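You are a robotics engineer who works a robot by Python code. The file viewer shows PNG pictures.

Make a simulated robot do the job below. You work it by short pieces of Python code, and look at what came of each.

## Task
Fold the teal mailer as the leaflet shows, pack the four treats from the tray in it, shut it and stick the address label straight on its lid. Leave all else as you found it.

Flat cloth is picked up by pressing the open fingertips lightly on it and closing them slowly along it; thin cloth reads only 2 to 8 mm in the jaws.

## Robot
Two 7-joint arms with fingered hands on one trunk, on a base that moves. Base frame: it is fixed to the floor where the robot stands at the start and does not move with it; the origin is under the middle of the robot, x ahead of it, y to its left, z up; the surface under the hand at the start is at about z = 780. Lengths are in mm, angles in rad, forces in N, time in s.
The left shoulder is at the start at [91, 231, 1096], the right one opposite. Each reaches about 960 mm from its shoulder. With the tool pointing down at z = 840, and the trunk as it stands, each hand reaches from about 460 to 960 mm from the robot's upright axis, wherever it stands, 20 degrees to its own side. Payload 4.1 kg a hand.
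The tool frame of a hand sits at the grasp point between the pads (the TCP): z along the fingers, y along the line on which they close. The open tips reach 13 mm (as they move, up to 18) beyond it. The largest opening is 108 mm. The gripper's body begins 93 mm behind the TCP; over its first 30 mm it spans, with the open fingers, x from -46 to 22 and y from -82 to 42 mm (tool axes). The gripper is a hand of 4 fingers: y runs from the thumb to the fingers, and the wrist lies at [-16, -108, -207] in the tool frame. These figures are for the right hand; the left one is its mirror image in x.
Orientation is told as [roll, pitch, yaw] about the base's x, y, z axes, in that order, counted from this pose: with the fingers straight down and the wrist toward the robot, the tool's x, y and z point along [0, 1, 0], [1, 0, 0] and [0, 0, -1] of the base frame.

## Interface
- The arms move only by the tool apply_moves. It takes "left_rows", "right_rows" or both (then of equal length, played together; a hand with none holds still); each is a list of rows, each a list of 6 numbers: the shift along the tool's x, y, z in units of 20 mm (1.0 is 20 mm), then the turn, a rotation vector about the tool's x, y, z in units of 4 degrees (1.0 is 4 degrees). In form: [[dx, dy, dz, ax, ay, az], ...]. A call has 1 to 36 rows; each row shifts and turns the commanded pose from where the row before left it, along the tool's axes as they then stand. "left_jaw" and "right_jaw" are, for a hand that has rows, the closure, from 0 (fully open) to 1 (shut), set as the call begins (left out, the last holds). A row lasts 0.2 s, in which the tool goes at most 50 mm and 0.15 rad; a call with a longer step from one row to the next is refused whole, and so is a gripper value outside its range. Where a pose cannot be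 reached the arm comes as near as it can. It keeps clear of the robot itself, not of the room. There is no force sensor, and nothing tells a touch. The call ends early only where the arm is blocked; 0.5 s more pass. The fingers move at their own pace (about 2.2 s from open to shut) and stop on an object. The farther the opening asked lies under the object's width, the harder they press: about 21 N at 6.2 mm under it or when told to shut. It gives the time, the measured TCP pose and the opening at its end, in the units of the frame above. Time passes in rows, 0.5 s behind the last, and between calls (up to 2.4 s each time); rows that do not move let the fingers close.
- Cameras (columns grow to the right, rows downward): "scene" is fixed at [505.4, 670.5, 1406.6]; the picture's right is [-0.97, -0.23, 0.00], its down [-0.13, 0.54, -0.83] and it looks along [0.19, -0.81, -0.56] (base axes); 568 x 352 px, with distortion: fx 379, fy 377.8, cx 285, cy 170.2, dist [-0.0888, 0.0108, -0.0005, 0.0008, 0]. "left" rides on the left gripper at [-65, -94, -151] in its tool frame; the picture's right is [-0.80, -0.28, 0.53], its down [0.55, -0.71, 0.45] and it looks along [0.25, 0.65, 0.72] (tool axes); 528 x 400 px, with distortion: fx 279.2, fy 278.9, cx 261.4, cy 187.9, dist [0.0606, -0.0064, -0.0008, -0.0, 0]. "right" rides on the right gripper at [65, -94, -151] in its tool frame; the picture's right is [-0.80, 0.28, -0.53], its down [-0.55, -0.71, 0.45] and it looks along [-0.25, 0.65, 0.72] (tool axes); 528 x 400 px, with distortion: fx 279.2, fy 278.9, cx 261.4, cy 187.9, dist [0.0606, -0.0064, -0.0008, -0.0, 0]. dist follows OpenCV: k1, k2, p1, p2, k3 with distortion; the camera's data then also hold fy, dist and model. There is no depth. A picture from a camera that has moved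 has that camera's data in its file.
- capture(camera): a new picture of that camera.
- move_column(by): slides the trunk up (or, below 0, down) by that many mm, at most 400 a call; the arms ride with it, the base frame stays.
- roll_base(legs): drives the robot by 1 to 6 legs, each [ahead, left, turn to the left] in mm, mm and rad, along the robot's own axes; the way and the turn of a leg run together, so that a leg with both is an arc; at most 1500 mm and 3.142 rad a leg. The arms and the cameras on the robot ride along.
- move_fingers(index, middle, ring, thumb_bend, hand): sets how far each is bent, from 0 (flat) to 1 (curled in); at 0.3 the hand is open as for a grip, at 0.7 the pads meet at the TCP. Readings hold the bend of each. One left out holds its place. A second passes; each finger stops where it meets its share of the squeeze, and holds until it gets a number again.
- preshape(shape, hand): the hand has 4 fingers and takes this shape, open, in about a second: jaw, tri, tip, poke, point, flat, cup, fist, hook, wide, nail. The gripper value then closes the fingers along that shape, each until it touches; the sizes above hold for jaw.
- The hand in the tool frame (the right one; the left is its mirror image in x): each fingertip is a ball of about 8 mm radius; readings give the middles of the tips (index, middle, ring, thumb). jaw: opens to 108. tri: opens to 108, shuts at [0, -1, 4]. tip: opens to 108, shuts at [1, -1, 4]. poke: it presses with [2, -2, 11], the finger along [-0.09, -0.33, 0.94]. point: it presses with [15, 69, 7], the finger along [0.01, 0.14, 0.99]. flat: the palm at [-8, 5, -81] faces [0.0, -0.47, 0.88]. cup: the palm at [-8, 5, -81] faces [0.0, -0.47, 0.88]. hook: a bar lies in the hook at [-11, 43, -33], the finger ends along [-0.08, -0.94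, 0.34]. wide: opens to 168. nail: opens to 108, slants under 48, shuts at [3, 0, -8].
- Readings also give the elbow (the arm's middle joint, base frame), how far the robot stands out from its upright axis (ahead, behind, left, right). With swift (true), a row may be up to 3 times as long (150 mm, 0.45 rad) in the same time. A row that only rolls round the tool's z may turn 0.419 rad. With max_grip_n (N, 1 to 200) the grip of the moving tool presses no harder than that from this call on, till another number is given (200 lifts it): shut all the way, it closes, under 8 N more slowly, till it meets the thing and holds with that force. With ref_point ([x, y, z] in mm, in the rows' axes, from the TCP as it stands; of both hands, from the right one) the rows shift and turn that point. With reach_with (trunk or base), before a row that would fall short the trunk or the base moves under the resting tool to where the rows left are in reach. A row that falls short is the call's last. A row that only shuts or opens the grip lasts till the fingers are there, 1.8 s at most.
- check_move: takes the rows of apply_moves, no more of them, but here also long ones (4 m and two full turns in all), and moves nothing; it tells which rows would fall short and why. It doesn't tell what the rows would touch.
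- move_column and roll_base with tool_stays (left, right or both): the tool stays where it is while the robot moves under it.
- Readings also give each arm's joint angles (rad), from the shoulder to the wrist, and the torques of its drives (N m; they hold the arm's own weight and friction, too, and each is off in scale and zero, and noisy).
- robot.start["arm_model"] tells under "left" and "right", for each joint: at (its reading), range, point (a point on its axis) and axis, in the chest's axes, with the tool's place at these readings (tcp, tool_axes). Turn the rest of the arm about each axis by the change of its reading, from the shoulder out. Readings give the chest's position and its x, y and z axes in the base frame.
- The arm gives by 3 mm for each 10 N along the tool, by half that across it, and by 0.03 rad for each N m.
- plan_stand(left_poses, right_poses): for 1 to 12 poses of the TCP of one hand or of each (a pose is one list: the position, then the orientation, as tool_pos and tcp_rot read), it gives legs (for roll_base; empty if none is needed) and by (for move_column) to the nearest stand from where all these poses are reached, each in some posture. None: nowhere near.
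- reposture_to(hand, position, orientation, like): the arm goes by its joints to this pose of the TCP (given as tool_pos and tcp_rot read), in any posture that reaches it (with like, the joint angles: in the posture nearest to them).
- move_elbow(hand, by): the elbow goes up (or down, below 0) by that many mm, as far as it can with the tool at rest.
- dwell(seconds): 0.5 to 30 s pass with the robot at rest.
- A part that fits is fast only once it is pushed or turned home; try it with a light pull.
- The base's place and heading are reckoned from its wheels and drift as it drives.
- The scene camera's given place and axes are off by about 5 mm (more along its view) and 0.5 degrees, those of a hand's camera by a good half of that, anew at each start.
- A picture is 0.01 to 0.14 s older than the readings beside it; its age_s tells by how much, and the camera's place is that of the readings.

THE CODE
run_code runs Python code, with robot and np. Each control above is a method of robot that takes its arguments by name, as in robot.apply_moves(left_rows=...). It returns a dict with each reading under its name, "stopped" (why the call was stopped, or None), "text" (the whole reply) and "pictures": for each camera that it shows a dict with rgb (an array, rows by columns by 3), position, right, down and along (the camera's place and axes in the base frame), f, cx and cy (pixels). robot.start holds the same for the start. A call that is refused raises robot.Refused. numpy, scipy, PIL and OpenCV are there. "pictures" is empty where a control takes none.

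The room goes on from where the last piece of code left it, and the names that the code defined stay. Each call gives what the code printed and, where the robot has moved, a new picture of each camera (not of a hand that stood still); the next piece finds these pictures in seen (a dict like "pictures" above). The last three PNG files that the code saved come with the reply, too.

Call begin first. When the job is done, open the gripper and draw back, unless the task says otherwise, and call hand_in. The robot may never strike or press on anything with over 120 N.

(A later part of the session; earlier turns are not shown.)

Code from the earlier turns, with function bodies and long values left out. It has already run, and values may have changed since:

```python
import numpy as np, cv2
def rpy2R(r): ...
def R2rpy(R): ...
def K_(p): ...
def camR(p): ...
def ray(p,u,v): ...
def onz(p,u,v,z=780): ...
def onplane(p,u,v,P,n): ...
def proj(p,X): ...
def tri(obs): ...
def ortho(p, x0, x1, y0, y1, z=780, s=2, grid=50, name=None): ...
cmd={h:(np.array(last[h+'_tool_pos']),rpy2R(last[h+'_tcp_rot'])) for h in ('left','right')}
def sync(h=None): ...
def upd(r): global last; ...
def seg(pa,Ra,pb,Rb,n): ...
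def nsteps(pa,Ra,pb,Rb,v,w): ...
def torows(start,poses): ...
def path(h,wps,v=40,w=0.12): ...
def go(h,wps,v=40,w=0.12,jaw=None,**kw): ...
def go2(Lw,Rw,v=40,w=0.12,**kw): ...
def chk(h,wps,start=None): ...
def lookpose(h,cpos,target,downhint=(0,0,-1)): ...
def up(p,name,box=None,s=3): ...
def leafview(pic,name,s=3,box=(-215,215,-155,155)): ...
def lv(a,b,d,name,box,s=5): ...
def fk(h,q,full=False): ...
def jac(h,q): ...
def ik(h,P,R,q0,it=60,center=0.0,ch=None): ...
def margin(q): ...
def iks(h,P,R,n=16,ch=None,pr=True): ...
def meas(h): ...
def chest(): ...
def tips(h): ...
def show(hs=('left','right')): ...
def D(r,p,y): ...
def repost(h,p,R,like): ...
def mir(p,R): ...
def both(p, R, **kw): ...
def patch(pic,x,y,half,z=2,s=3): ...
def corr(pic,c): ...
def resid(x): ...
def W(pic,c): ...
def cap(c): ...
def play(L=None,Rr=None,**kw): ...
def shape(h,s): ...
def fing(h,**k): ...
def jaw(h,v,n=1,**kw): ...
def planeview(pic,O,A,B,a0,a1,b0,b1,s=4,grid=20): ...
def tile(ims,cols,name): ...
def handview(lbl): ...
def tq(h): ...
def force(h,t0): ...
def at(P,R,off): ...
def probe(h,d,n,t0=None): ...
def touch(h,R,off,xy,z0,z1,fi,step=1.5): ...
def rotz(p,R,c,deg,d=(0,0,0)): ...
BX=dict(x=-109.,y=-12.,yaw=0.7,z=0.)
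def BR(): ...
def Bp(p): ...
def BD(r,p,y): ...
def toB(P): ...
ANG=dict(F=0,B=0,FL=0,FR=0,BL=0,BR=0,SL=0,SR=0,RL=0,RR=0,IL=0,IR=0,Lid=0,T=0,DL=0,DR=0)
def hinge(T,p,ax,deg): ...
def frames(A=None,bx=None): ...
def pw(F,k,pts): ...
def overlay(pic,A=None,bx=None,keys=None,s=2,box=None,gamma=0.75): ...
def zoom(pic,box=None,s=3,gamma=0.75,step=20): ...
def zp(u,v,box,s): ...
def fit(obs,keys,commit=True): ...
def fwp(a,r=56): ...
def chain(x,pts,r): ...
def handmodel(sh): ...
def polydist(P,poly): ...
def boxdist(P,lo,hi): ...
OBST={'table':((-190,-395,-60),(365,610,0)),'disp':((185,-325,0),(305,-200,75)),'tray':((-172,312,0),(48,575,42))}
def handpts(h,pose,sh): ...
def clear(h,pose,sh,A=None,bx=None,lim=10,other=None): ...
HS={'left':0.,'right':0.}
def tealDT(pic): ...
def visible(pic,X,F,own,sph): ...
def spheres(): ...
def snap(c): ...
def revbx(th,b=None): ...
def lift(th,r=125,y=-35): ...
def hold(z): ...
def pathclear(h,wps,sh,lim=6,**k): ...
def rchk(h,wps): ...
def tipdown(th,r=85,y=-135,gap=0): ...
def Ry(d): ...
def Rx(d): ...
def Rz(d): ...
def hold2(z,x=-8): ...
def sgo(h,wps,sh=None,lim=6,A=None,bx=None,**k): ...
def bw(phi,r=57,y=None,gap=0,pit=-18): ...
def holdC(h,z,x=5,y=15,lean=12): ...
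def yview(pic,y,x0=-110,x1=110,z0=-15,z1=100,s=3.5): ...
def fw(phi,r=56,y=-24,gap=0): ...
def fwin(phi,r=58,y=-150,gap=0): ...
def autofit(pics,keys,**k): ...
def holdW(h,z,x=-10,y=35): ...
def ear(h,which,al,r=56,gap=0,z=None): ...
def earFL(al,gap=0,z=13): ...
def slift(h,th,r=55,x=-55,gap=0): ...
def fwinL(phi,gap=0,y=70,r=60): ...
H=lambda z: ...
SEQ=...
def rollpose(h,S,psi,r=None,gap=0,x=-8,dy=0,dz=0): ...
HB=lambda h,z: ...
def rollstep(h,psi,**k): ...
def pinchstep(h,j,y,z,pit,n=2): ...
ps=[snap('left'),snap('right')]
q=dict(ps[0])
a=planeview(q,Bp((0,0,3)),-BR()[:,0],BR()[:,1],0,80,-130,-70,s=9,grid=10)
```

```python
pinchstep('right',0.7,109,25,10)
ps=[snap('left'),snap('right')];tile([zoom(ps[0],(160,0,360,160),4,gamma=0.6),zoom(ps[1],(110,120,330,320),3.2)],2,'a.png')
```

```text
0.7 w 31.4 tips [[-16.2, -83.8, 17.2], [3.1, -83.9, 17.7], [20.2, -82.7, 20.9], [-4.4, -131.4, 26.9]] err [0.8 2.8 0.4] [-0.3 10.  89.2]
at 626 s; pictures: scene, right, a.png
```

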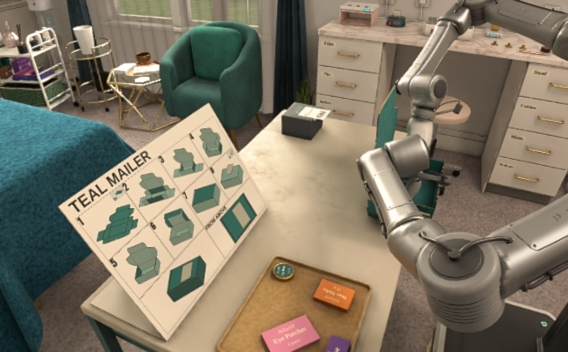

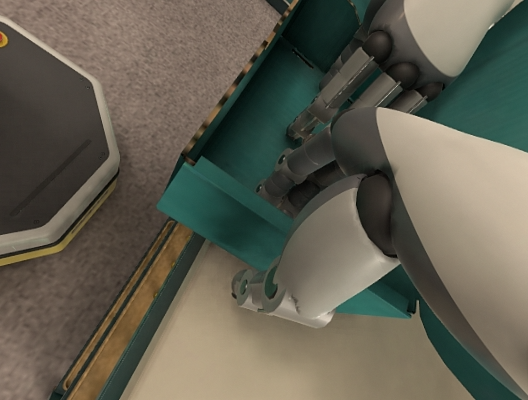

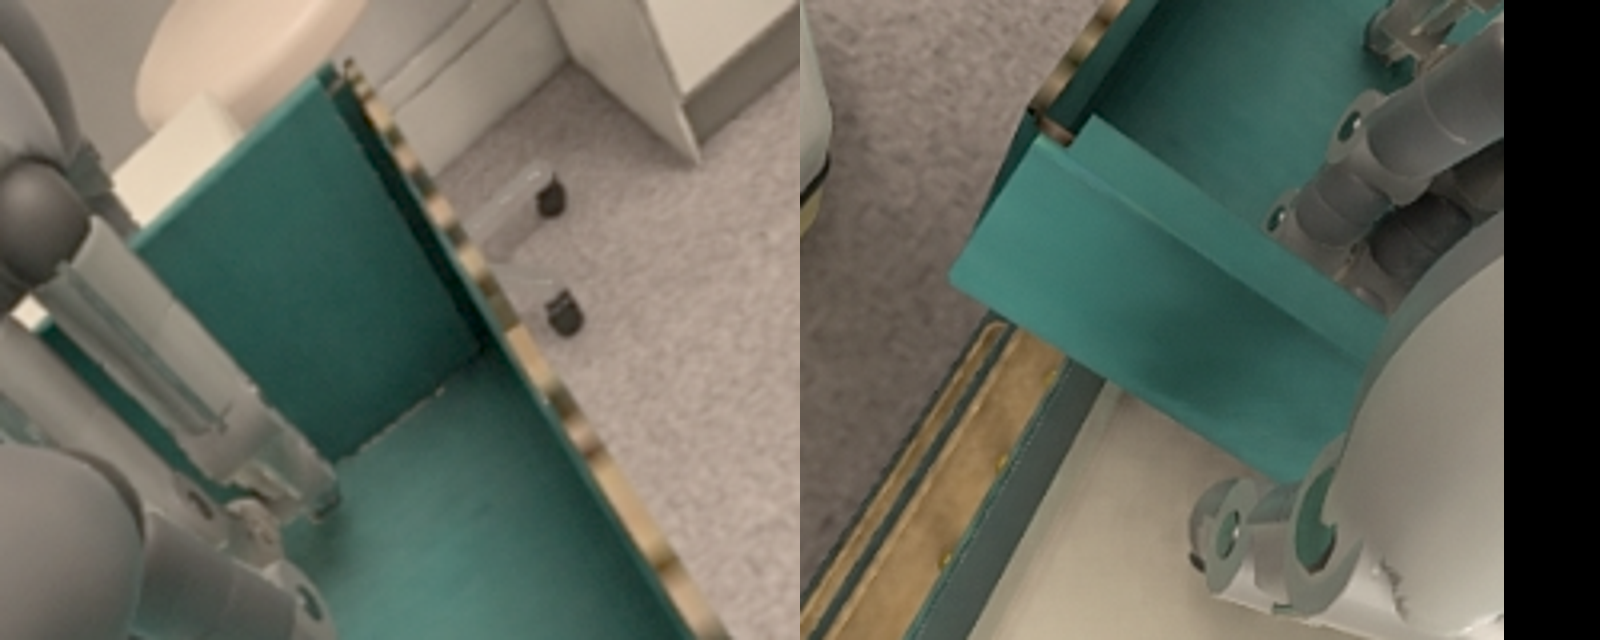

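```python
ANG.update(SR=90,RR=90,IR=90,FR=90,BR=90,FL=91,BL=88)
p,R=cmd['right'];go('right',[(p+[0,0,75],R),(Bp((-10,-170,130)),BD(0,0,89))],v=20)
go('left',[HB('left',28)],v=6);sgo('left',[(Bp((-8,30,60)),None),(Bp((-8,30,150)),None),(Bp((-20,170,200)),BD(0,-15,-88)),(Bp((-30,270,160)),BD(0,-35,-88))],v=25)
ps=[snap('left'),snap('right')];autofit(ps,['x','y','yaw','B','F','SL'],nst=3)
tile([overlay(p,s=1.4) for p in ps],2,'a.png');show()
```

```text
left steps 34 []
every row is in reach
{'x': -157.2, 'y': -19.1, 'yaw': -1.8, 'B': 87.2, 'F': 89.8, 'SL': 52.8} n 546 inl 0.53
left pos [-182.9  256.   158.8] rpy [  0.3 -35.  -88.7] err [-1.4  1.2 -1.2] [ 0.1 -0.3  0.2] w 63.5 elb [-484.  590.  241.] q [ 0.17  1.22 -0.33  1.83 -0.69  1.13  1.65]
right pos [-167.2 -183.1  130.1] rpy [-0.1  0.2 88.3] err [-0.4  2.3  0.1] [-0.2 -0.1 -0. ] w 31.5 elb [-329. -550.  458.] q [ 1.47  1.36 -1.77  2.02 -0.94  0.64  2.1 ]
t 634.1 stopped None
at 634 s; pictures: scene, right, left, a.png
```

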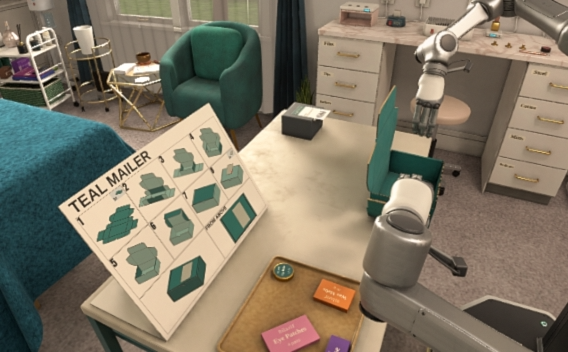

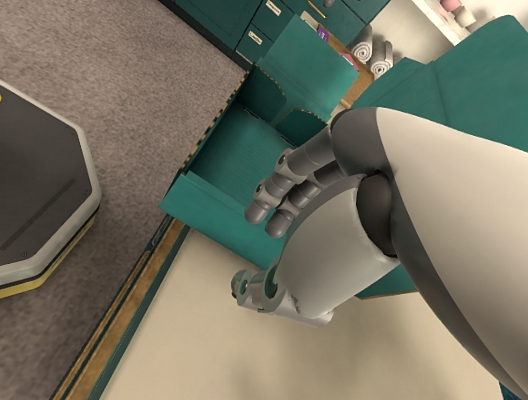

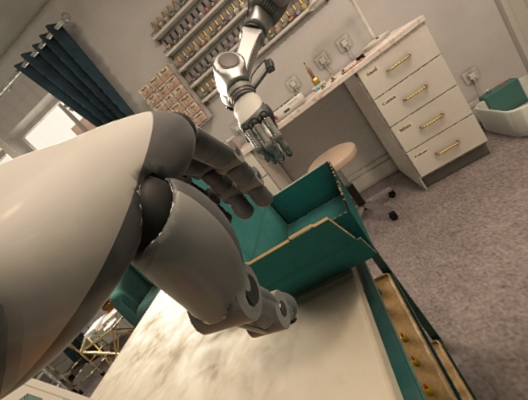

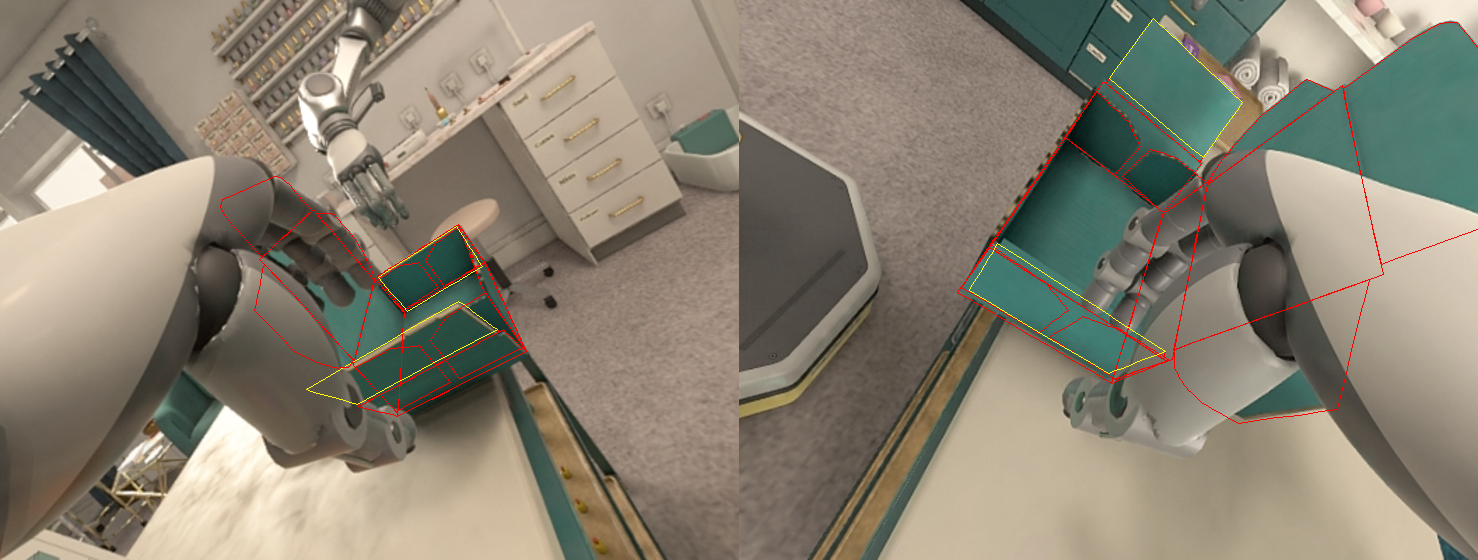

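```python
import inspect
print(SEQ); print(BX); print(ANG); show()
```

```text
[(55, 0), (65, 3), (75, 10), (85, 18), (90, 28), (90, 45), (90, 60), (90, 75), (90, 90), (90, 105), (90, 120), (90, 135), (90, 150), (90, 165), (90, 180)]
{'x': np.float64(-157.16107083029314), 'y': np.float64(-19.05682326811888), 'yaw': np.float64(-1.8379630881149973), 'z': 0.0}
{'F': np.float64(89.81821074600532), 'B': np.float64(87.24677751708008), 'FL': 91, 'FR': 90, 'BL': 88, 'BR': 90, 'SL': np.float64(52.81008787333849), 'SR': 90, 'RL': 0, 'RR': 90, 'IL': 0, 'IR': 90, 'Lid': np.float64(-0.07235265995164603), 'T': 0, 'DL': 0, 'DR': 0}
left pos [-182.9  256.   158.8] rpy [  0.3 -35.  -88.7] err [-1.4  1.2 -1.2] [ 0.1 -0.3  0.2] w 63.5 elb [-484.  590.  241.] q [ 0.17  1.22 -0.33  1.83 -0.69  1.13  1.65]
right pos [-167.2 -183.1  130.1] rpy [-0.1  0.2 88.3] err [-0.4  2.3  0.1] [-0.2 -0.1 -0. ] w 31.5 elb [-329. -550.  458.] q [ 1.47  1.36 -1.77  2.02 -0.94  0.64  2.1 ]
t 634.1 stopped None
at 634 s; pictures: none, as the robot has not moved
```

```python
pl=snap('left');pr=snap('right');ps=snap('scene')
overlay(pl).save('a.png');overlay(pr).save('b.png');overlay(ps,s=2.5).save('c.png')
print(OBST)
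```

```text
{'table': ((-190, -395, -60), (365, 610, 0)), 'disp': ((185, -325, 0), (305, -200, 75)), 'tray': ((-172, 312, 0), (48, 575, 42))}
at 634 s; pictures: a.png, b.png, c.png
```

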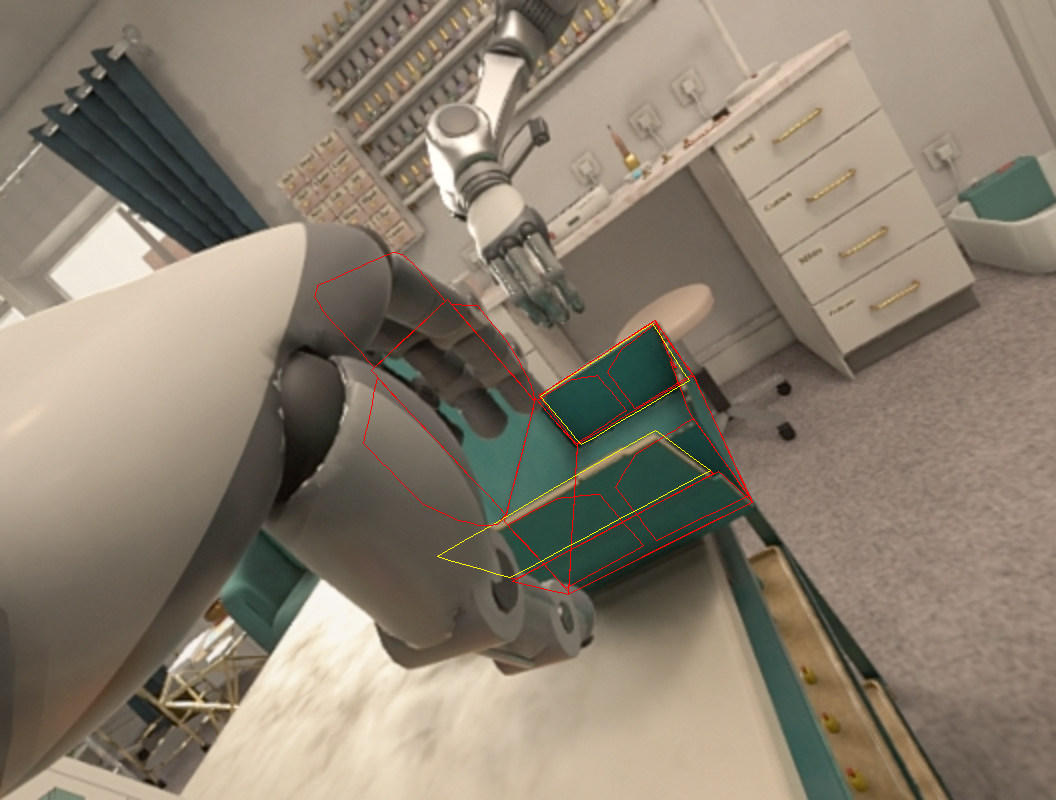

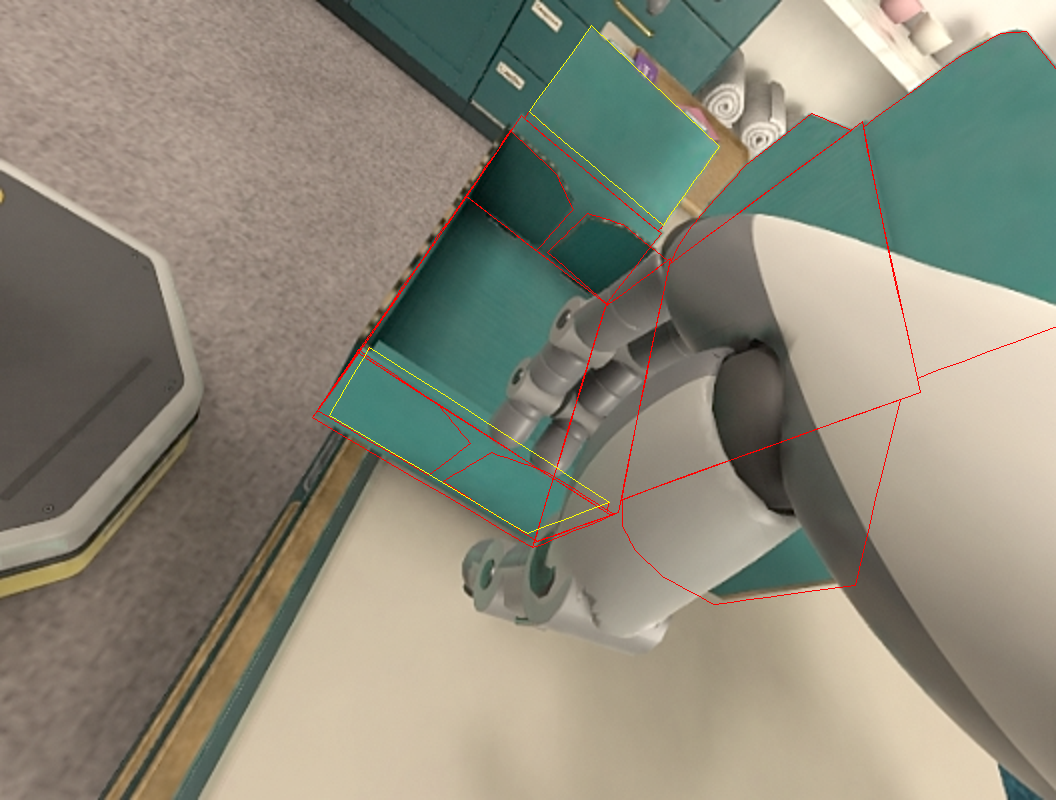

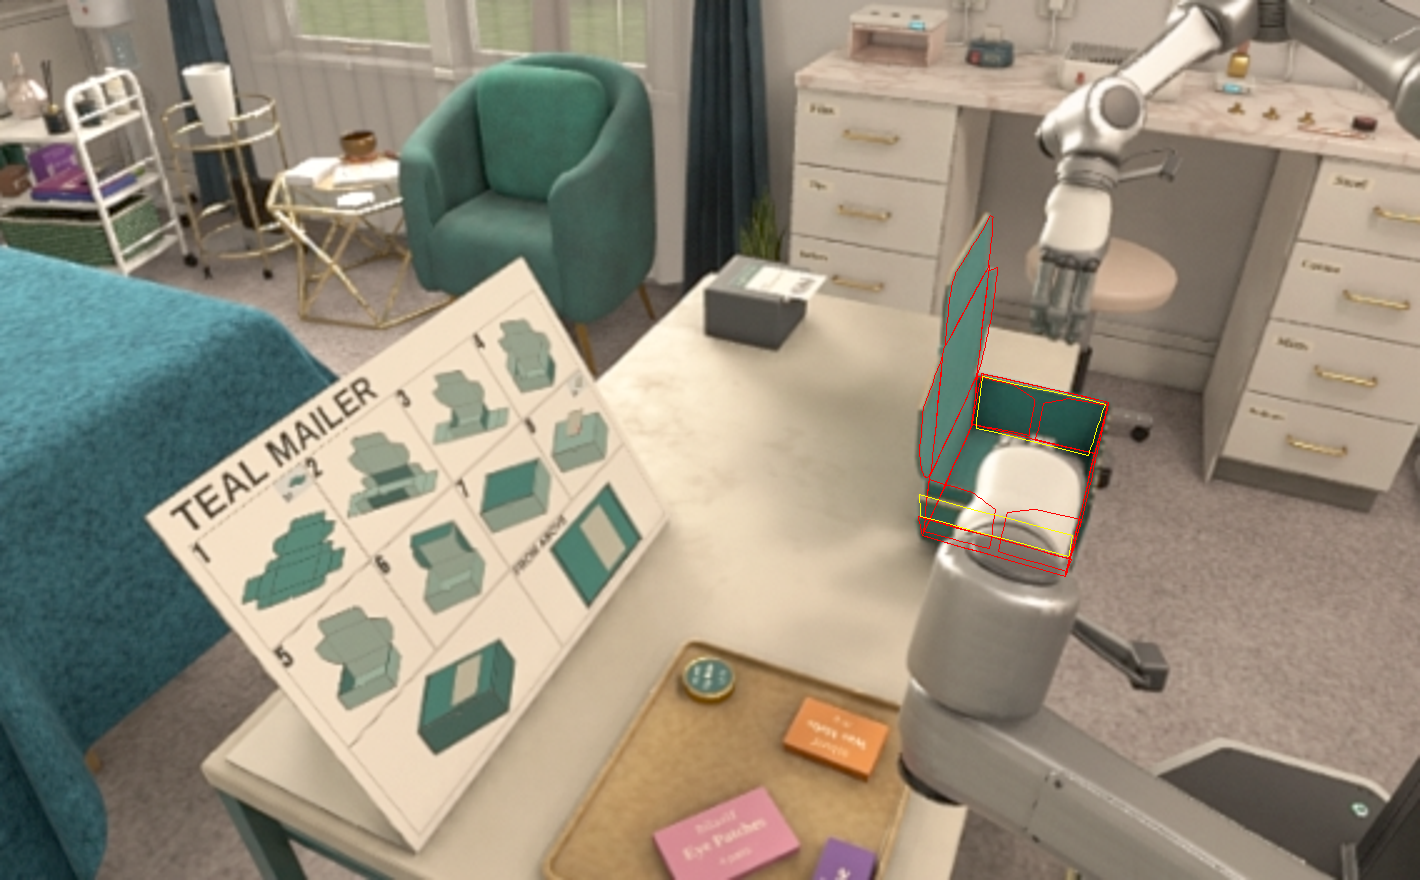

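```python
for y in (42,36,30):
    for z in (115,60,11): print(y,z,clear('right',holdW('right',z,x=-6,y=y),0.45,lim=15))
Hp=holdW('right',11,x=-6,y=40)
P,j,A=rollpose('left',53,0,gap=22);print('start',P[0].round(),j,clear('left',P,j,A,lim=15,other=(Hp,0.45)))
for s in SEQ:
    P,j,A=rollpose('left',*s);print(s,P[0].round(),round(j,2),clear('left',P,j,A,lim=12,other=(Hp,0.45)))
```

```text
42 115 
42 60 thumb/IR:15 thumb/RR:15
42 11 index/base:-4 middle/base:-4 thumb/base:-4 thumb/table:-1 index/table:0 middle/table:0 ring/base:0 ring/table:4 thumb/IR:7 thumb/RR:8 thumb/FR:10 wrist/DR:12 thumb/BR:13 thumb/SR:13
36 115 
36 60 
36 11 index/base:-4 middle/base:-4 thumb/base:-4 thumb/table:-1 index/table:0 middle/table:0 ring/base:0 ring/table:4 wrist/DR:11 thumb/IR:13 thumb/RR:14
30 115 
30 60 
30 11 index/base:-4 middle/base:-4 thumb/base:-4 thumb/table:-1 index/table:0 middle/table:0 ring/base:0 ring/table:4 wrist/DR:11
start [-157.  230.   63.] 0.4 wrist/tray:-1 thumb/tray:11
(55, 0) [-158.  209.   79.] 0.4 middle/IL:-4 ring/IL:-2 index/IL:0
(65, 3) [-159.  186.   94.] 0.4 middle/IL:-2 index/IL:0 ring/IL:1
(75, 10) [-160.  157.  106.] 0.4 index/IL:0 middle/IL:0 ring/IL:3
(85, 18) [-161.  126.  109.] 0.4 index/IL:0 middle/IL:0 ring/IL:3
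(90, 28) [-161.  105.  106.] 0.4 index/IL:0 middle/IL:0 ring/IL:4
(90, 45) [-162.   94.   98.] 0.4 index/IL:0 middle/IL:0 ring/IL:4
(90, 60) [-162.   87.   89.] 0.4 index/IL:0 middle/IL:0 ring/IL:4 thumb/SL:12
(90, 75) [-162.   81.   80.] 0.4 index/IL:0 middle/IL:0 ring/IL:4 thumb/SL:7 thumb/BL:11 thumb/FL:12
(90, 90) [-162.   75.   71.] 0.45 index/IL:0 middle/IL:0 thumb/SL:0 ring/IL:3 thumb/FL:5 thumb/BL:6 thumb/RL:10
(90, 105) [-162.   73.   63.] 0.49 index/IL:0 middle/IL:0 thumb/SL:0 ring/IL:3 thumb/FL:5 thumb/BL:6 thumb/RL:9
(90, 120) [-162.   74.   54.] 0.54 index/IL:0 middle/IL:0 thumb/SL:0 ring/IL:3 thumb/FL:5 thumb/BL:6 thumb/RL:9
(90, 135) [-162.   76.   46.] 0.61 index/IL:0 middle/IL:0 thumb/SL:0 ring/IL:2 thumb/FL:4 thumb/BL:6 thumb/RL:9
(90, 150) [-162.   80.   39.] 0.7 index/IL:0 middle/IL:0 thumb/SL:0 ring/IL:2 thumb/FL:4 thumb/BL:6 thumb/RL:9
(90, 165) [-162.   85.   33.] 0.8 index/IL:0 middle/IL:0 thumb/SL:0 ring/IL:1 thumb/FL:4 thumb/BL:7 thumb/RL:10
(90, 180) [-162.   91.   28.] 0.92 index/IL:0 middle/IL:0 ring/IL:0 thumb/SL:0 index/FL:1 middle/FL:3 ring/BL:4 thumb/FL:4 middle/BL:5 index/SL:6 middle/SL:6 ring/SL:6 thumb/IL:6 thumb/BL:7 index/base:12 middle/base:12 thumb/RL:12
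at 634 s; pictures: none, as the robot has not moved
```

```python
HS['right']=0.45
sgo('right',[(np.array([-166,-170,135.]),D(0,0,88)),holdW('right',115,x=-6,y=38)],jaw=0.45,v=25)
upd(robot.dwell(seconds=0.5))
sgo('right',[holdW('right',24,x=-6,y=38)],v=20)
t0=tq('right')
go('right',[holdW('right',7,x=-6,y=38)],v=5)
print(force('right',t0).round(1), toB(tips('right')).round(1)); show(('right',))
```

```text
right steps 12 []
every row is in reach
right steps 8 []
every row is in reach
[-1.1  0.4 17.7] [[-14.8   0.5  11.3]
 [  4.1   0.4  11. ]
 [ 21.4   0.2  15.2]
 [ -3.3 -75.4  11.2]]
right pos [-164.6  -55.2   14.7] rpy [-0.2 -0.5 87.1] err [-0.3  1.6  7.7] [-0.6 -0.2 -0.1] w 60.0 elb [-212. -436.  409.] q [ 1.48  0.91 -1.95  1.88 -1.17  0.29  2.44]
t 639.7 stopped None
at 640 s; pictures: scene, right
```

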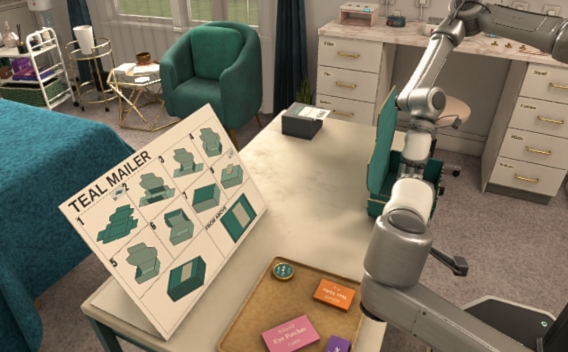

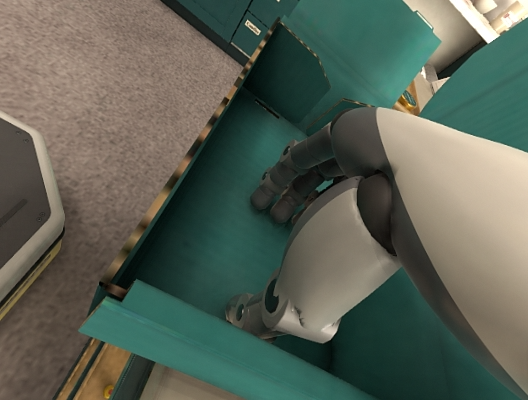

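```python
def repitch(h,P,j,pit):
    s=1 if h=='left' else -1
    It=np.array([0,61.5-53*j,4.]);t=P[0]+P[1]@It;R=BD(0,pit,-s*90);return (t-R@It,R)
P,j,A=rollpose('left',53,0,gap=22);P0=repitch('left',P,j,-44);print(P0[0].round(),clear('left',P0,j,A,lim=20))
HS['left']=j
sgo('left',[(P0[0]+[0,15,45],P0[1]),P0],jaw=j,v=20)
show(('left',))
pr=snap('right');pl=snap('left');overlay(pl).save('a.png')
```

```text
[-157.  234.   67.] middle/IL:13 ring/IL:15 thumb/tray:20
left steps 9 []
every row is in reach
left pos [-157.9  236.2   67.9] rpy [  0.2 -44.1 -91.8] err [-0.9  2.3  0.6] [-0.1 -0.1  0.1] w 65.2 elb [-460.  538.  160.] q [ 0.22  0.98 -0.47  1.56 -0.68  1.26  1.41]
t 641.4 stopped None
at 641 s; pictures: scene, left, a.png
```

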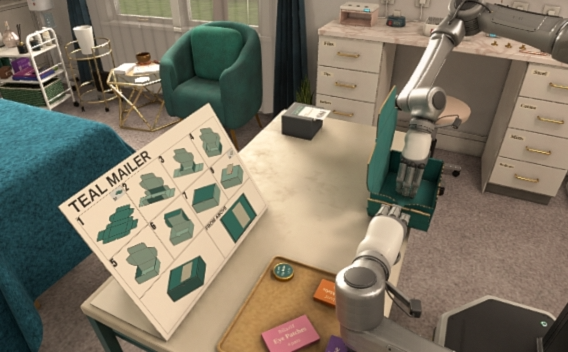

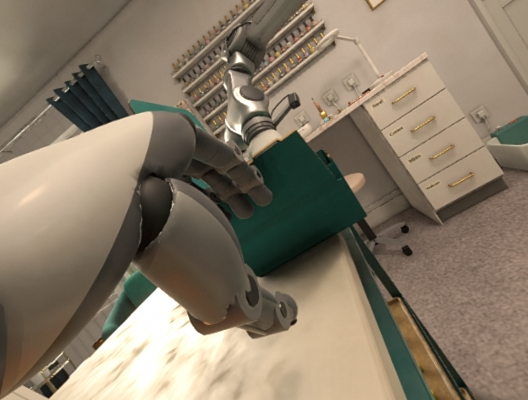

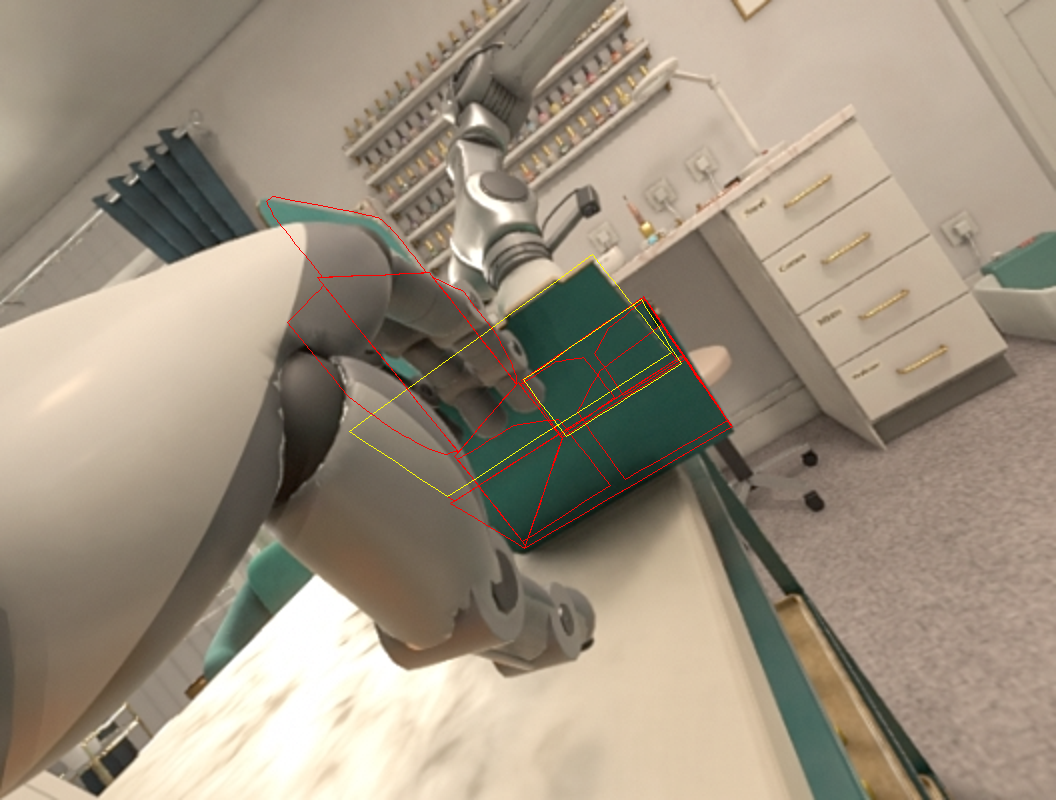

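```python
wps=[repitch('left',rollpose('left',*s)[0],0.4,pt) for s,pt in zip(SEQ[:4],(-45,-46,-47,-47))]+[rollpose('left',*s)[0] for s in SEQ[4:7]]
print(rchk('left',wps))
go('left',wps,v=6)
ANG.update(rollpose('left',90,60)[2])
show()
pr=snap('right');pl=snap('left');overlay(pl).save('a.png');overlay(pr).save('b.png')
```

```text
every row is in reach
True
left pos [-164.2   89.6   91.8] rpy [  0.3 -38.8 -92. ] err [-2.5  2.5  2.4] [-0.1 -0.3  0. ] w 65.7 elb [-402.  513.  151.] q [ 0.39  0.9  -0.66  1.8  -0.92  0.92  1.72]
right pos [-164.3  -55.1   16.3] rpy [-0.3 -0.3 87.1] err [0.1 1.8 9.3] [-0.7 -0.3 -0. ] w 58.7 elb [-212. -434.  411.] q [ 1.48  0.91 -1.96  1.88 -1.17  0.29  2.44]
t 648.2 stopped None
at 648 s; pictures: scene, left, a.png, b.png
```

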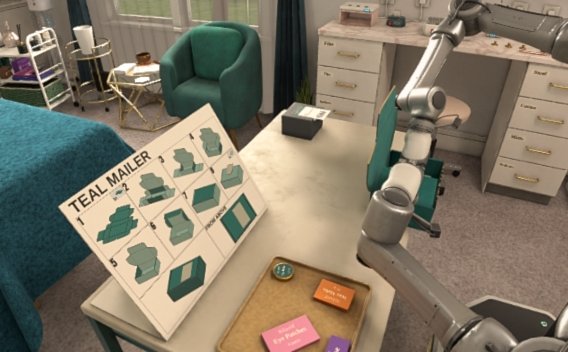

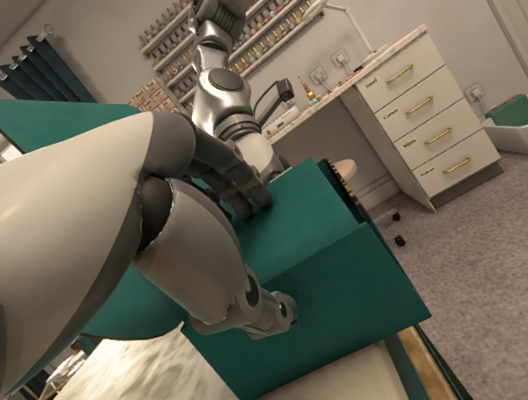

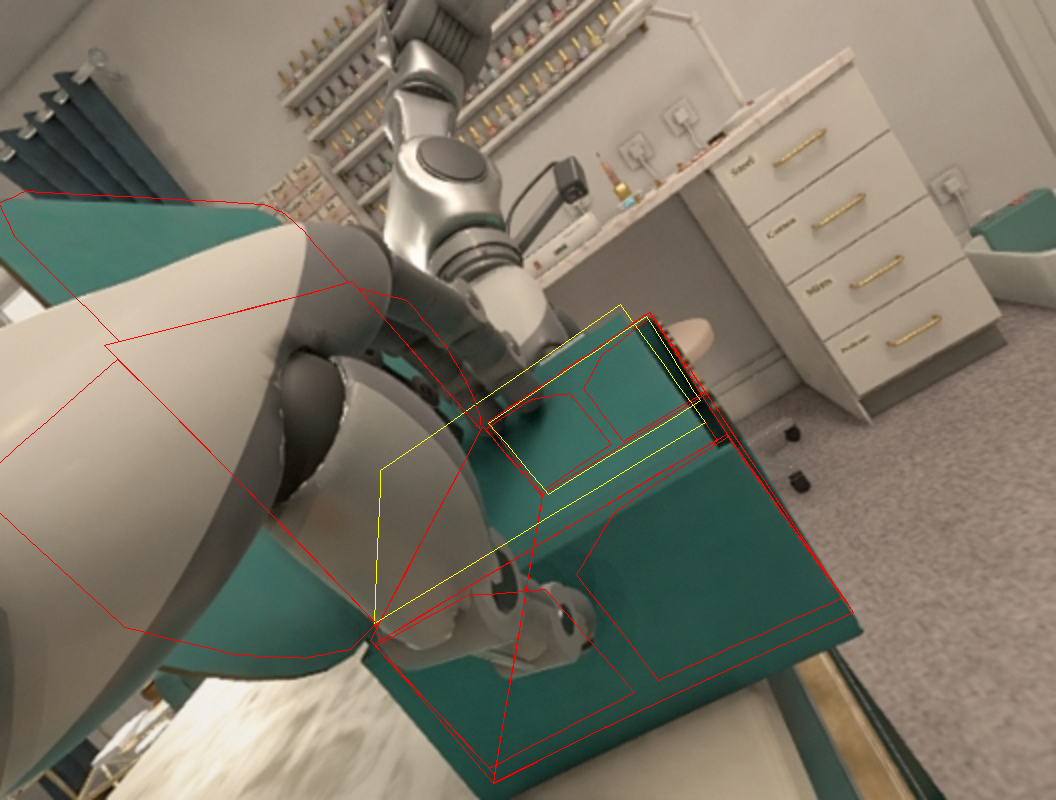

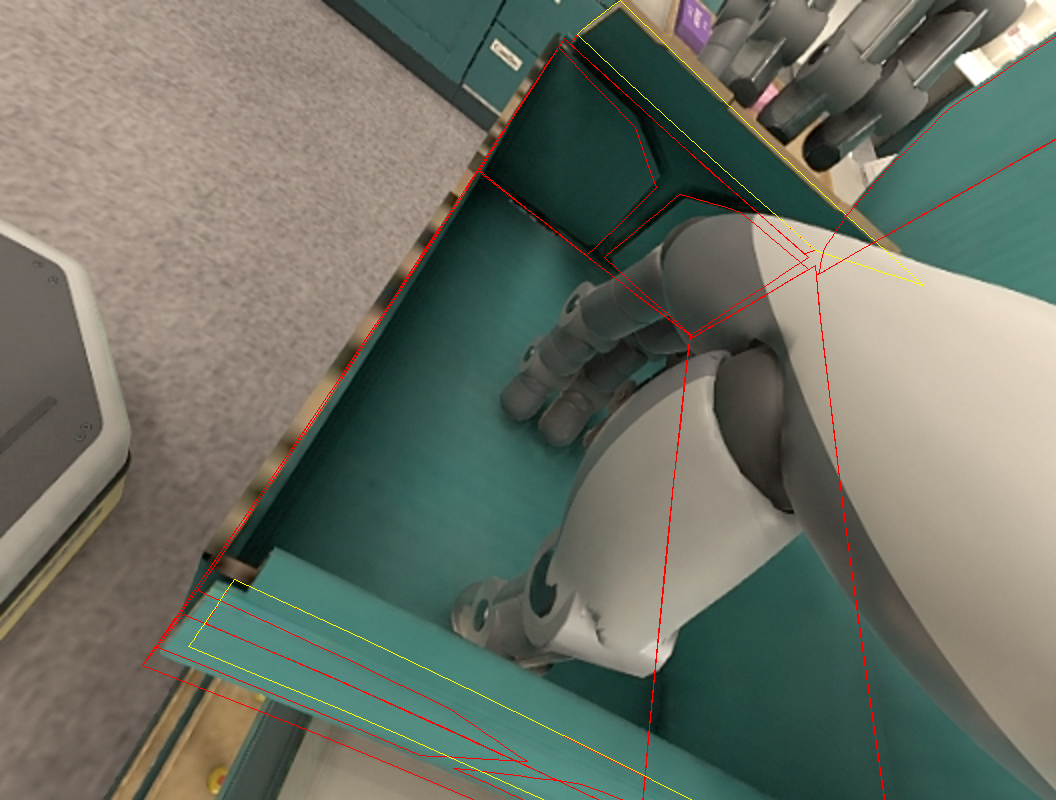

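```python
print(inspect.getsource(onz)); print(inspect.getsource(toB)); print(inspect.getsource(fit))
for uv in [(431,316),(243,399),(380,341)]: print(toB(onz(pl,uv,0.5)).round(1))
print('top', toB(onz(pl,(368,222),73)).round(1), toB(onz(pl,(182,324),73)).round(1))
print('right cam top', toB(onz(pr,(137,274),76)).round(1),toB(onz(pr,(385,399),76)).round(1), toB(onz(pr,(280,17),73)).round(1))
print(toB(tips('left')).round(1),toB(tips('right')).round(1))
```

```text
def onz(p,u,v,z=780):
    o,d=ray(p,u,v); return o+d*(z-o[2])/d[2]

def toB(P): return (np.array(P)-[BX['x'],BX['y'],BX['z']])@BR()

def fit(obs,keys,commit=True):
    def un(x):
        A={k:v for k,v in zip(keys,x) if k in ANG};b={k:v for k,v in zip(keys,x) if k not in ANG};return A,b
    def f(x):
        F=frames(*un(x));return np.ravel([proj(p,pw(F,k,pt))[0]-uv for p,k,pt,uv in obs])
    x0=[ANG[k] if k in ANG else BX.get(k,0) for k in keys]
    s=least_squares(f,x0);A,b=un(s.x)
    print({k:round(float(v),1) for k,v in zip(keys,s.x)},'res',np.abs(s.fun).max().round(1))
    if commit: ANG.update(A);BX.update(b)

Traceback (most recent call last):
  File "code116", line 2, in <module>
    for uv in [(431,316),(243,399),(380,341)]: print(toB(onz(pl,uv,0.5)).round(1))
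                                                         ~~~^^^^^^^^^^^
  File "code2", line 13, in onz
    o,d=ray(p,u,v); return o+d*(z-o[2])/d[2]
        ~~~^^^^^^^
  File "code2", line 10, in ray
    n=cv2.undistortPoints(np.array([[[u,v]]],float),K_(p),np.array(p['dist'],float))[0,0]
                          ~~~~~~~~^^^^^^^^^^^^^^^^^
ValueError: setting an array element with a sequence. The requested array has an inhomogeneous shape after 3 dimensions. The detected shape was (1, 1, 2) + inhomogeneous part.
at 648 s; pictures: none, as the robot has not moved
```

```python
for uv in [(431,316),(243,399),(380,341)]: print(toB(onz(pl,*uv,0.5)).round(1))
print('top', toB(onz(pl,368,222,73)).round(1), toB(onz(pl,182,324,73)).round(1))
print('right cam top', toB(onz(pr,137,274,76)).round(1),toB(onz(pr,385,399,76)).round(1), toB(onz(pr,280,17,73)).round(1))
print(toB(tips('left')).round(1),toB(tips('right')).round(1))
```

```text
[-70.4 120.2   0.5]
[ 74.8 116.9   0.5]
[-36.3 121.8   0.5]
top [-72.5 122.7  73. ] [ 76.3 113.   73. ]
right cam top [ -66.2 -102.6   76. ] [  35.9 -102.1   76. ] [-73.4 113.5  73. ]
[[-18.2  74.1 114.1]
 [ -0.9  73.8 114.4]
 [ 16.   77.1 117.3]
 [ -6.  138.1  63.5]] [[-15.    1.7  11.7]
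 [  4.9   0.4  12.3]
 [ 21.7   0.4  16.7]
 [ -3.  -72.5  13.2]]
at 648 s; pictures: none, as the robot has not moved
```

```python
BX['y']+=2.0
go('left',[rollpose('left',90,75)[0]],v=5)
for psi in (90,105,120): rollstep('left',psi)
pr=snap('right');pl=snap('left');overlay(pl).save('a.png');overlay(pr,gamma=0.6).save('b.png')
```

```text
90 0.45 w 61.7 tips [[-17.0, 59.0, 87.1], [-4.5, 127.2, 47.1]] err [-0.3  1.1 -0.4]
105 0.49 w 50.4 tips [[-15.7, 66.2, 71.1], [-4.1, 126.0, 47.6]] err [0.5 3.9 0.5]
120 0.54 w 49.9 tips [[-16.6, 64.5, 57.2], [-4.8, 126.9, 41.9]] err [-0.4  2.5 -1.2]
at 652 s; pictures: scene, left, a.png, b.png
```

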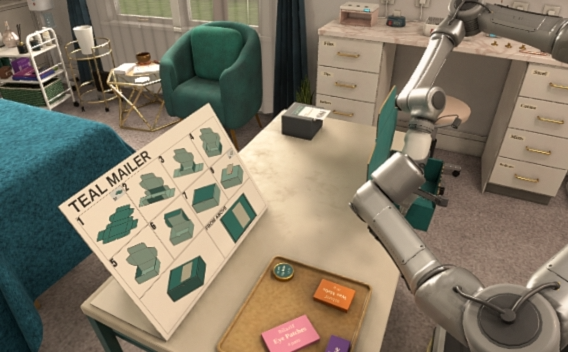

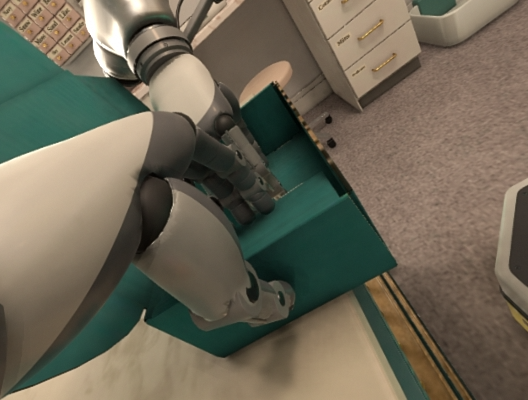

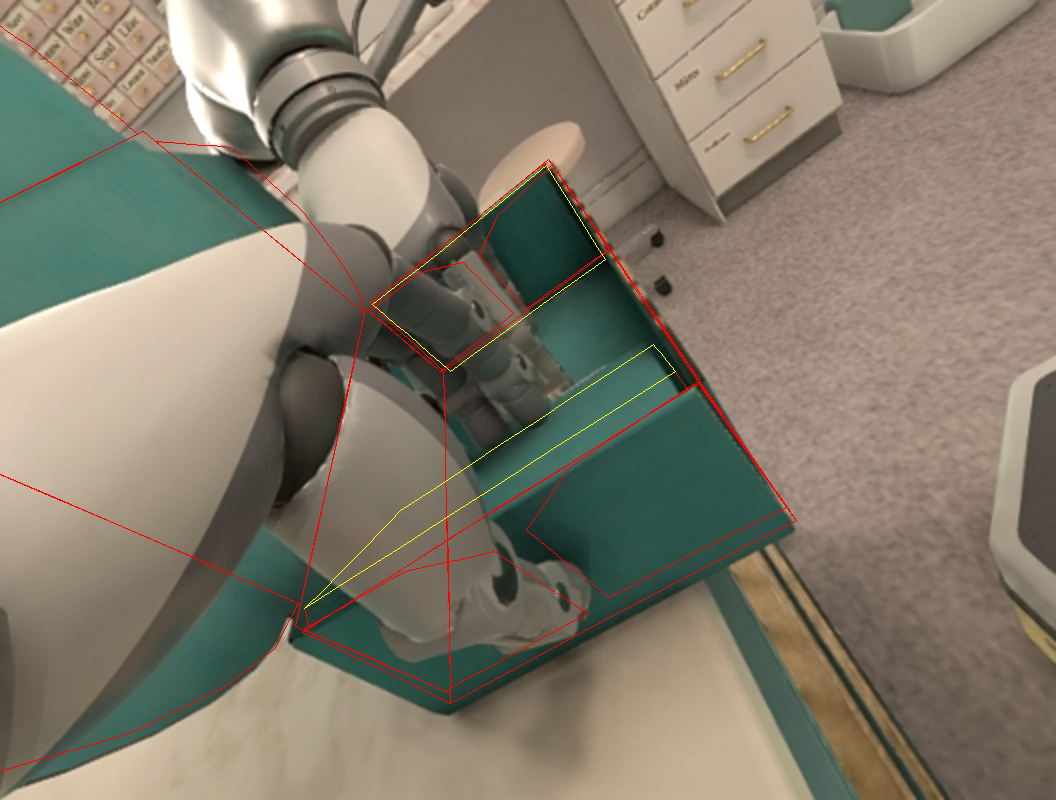

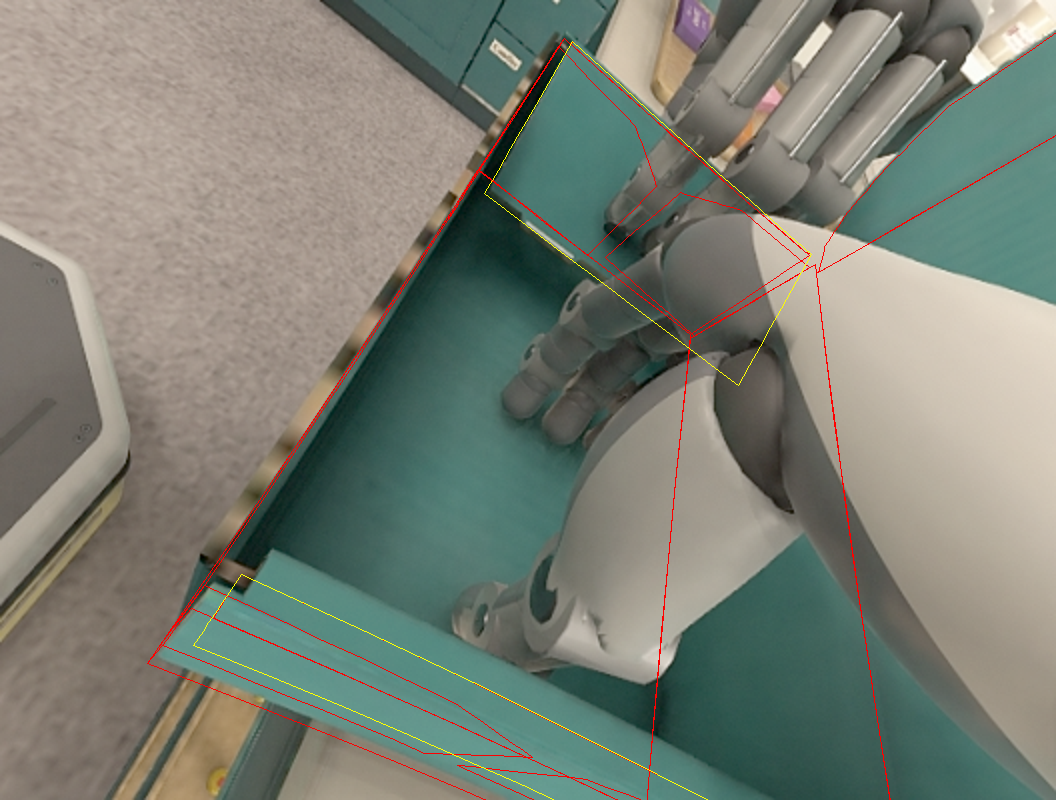

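```python
for psi in (135,150,158): rollstep('left',psi)
pr=snap('right');pl=snap('left');overlay(pl).save('a.png');overlay(pr,gamma=0.6).save('b.png');print(toB(tips('right')).round(1))
```

```text
135 0.61 w 42.4 tips [[-15.9, 67.7, 46.3], [-6.0, 122.8, 39.0]] err [-0.4  1.   0.5]
150 0.7 w 37.7 tips [[-16.6, 78.6, 38.4], [-8.8, 124.6, 37.3]] err [-1.7  2.8  1.9]
158 0.75 w 28.7 tips [[-16.6, 87.5, 34.5], [-8.6, 122.9, 37.0]] err [-0.8  3.2  2. ]
[[-14.1  -0.8  13. ]
 [  5.5  -1.6  12.4]
 [ 22.3  -1.7  17.1]
 [ -2.  -77.8  13.9]]
at 655 s; pictures: scene, left, a.png, b.png
```

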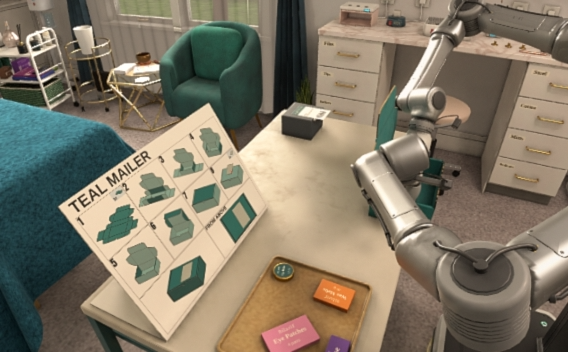

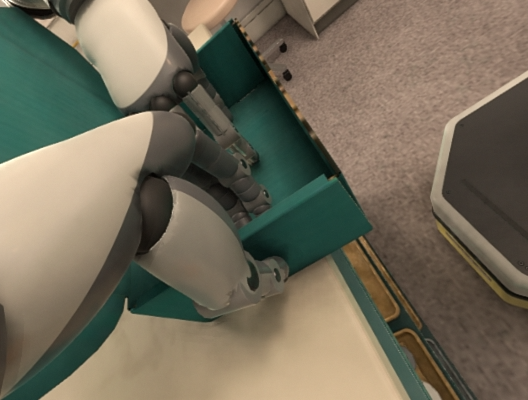

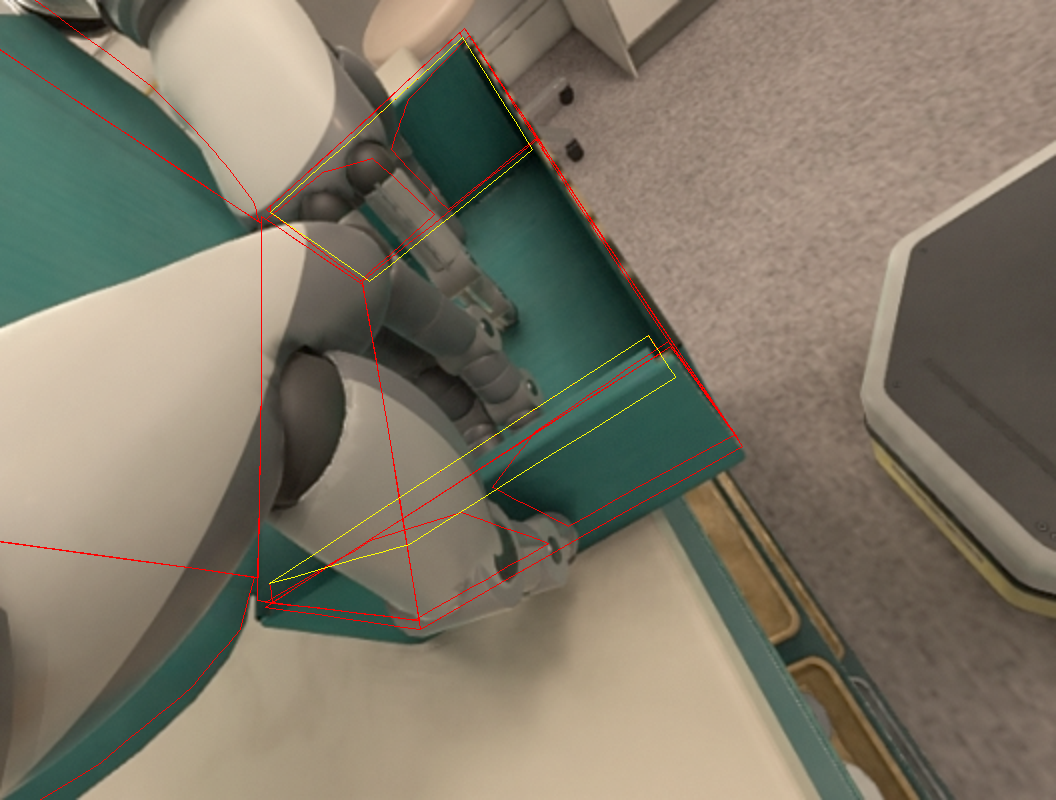

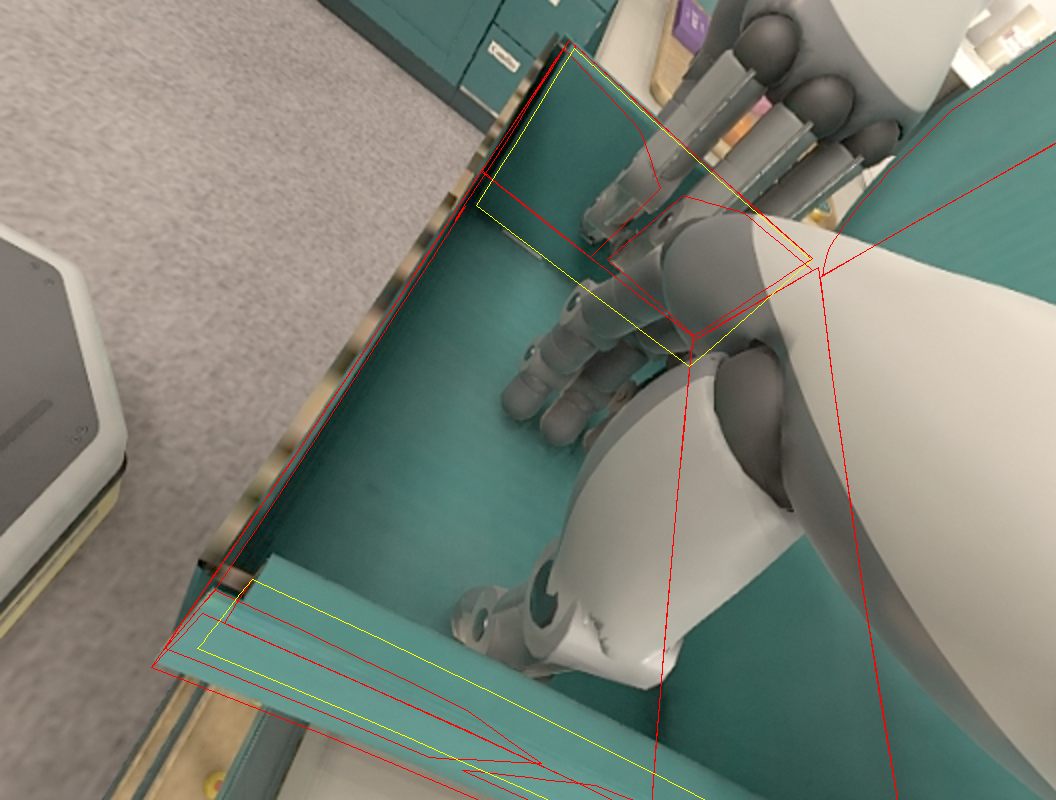

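```python
for s in [(0.70,98,38,0),(0.66,97,21,13),(0.78,101,23,13)]:
    print(clear('left',(Bp((-8,s[1],s[2])),BD(0,s[3],-90)),s[0],lim=3,other=(cmd['right'],0.45)))
    pinchstep('left',*s)
pr=snap('right');pl=snap('left');overlay(pl).save('a.png');overlay(pr,keys=[],gamma=0.6,s=4,box=(200,0,440,200)).save('b.png')
```

```text
thumb/SL:-1
0.7 w 32.8 tips [[-17.6, 80.4, 34.9], [1.1, 78.8, 35.9], [17.7, 79.7, 38.5], [-8.1, 123.6, 36.8]] err [-1.1  1.5  0.5] [  0.2   0.2 -91.8]
thumb/RL:-3 thumb/SL:-3 index/IL:-1 index/base:0 middle/IL:0 middle/base:0 ring/other:1 middle/other:2 ring/IL:2 thumb/FL:3 thumb/IL:3
0.66 w 35.2 tips [[-16.4, 81.0, 14.9], [1.3, 79.9, 15.2], [18.0, 80.5, 17.1], [-8.3, 123.4, 25.7]] err [-0.8  4.   1.2] [  0.3  13.2 -91.5]
index/IL:-9 middle/IL:-9 ring/IL:-6 thumb/SL:-2 thumb/RL:0 thumb/FL:2
0.78 w 26.4 tips [[-17.3, 86.4, 15.4], [2.0, 85.7, 15.0], [19.2, 86.6, 19.6], [-7.6, 121.6, 24.7]] err [-0.4  2.1 -0.6] [  0.3  13.1 -91.6]
at 660 s; pictures: scene, left, a.png, b.png
```

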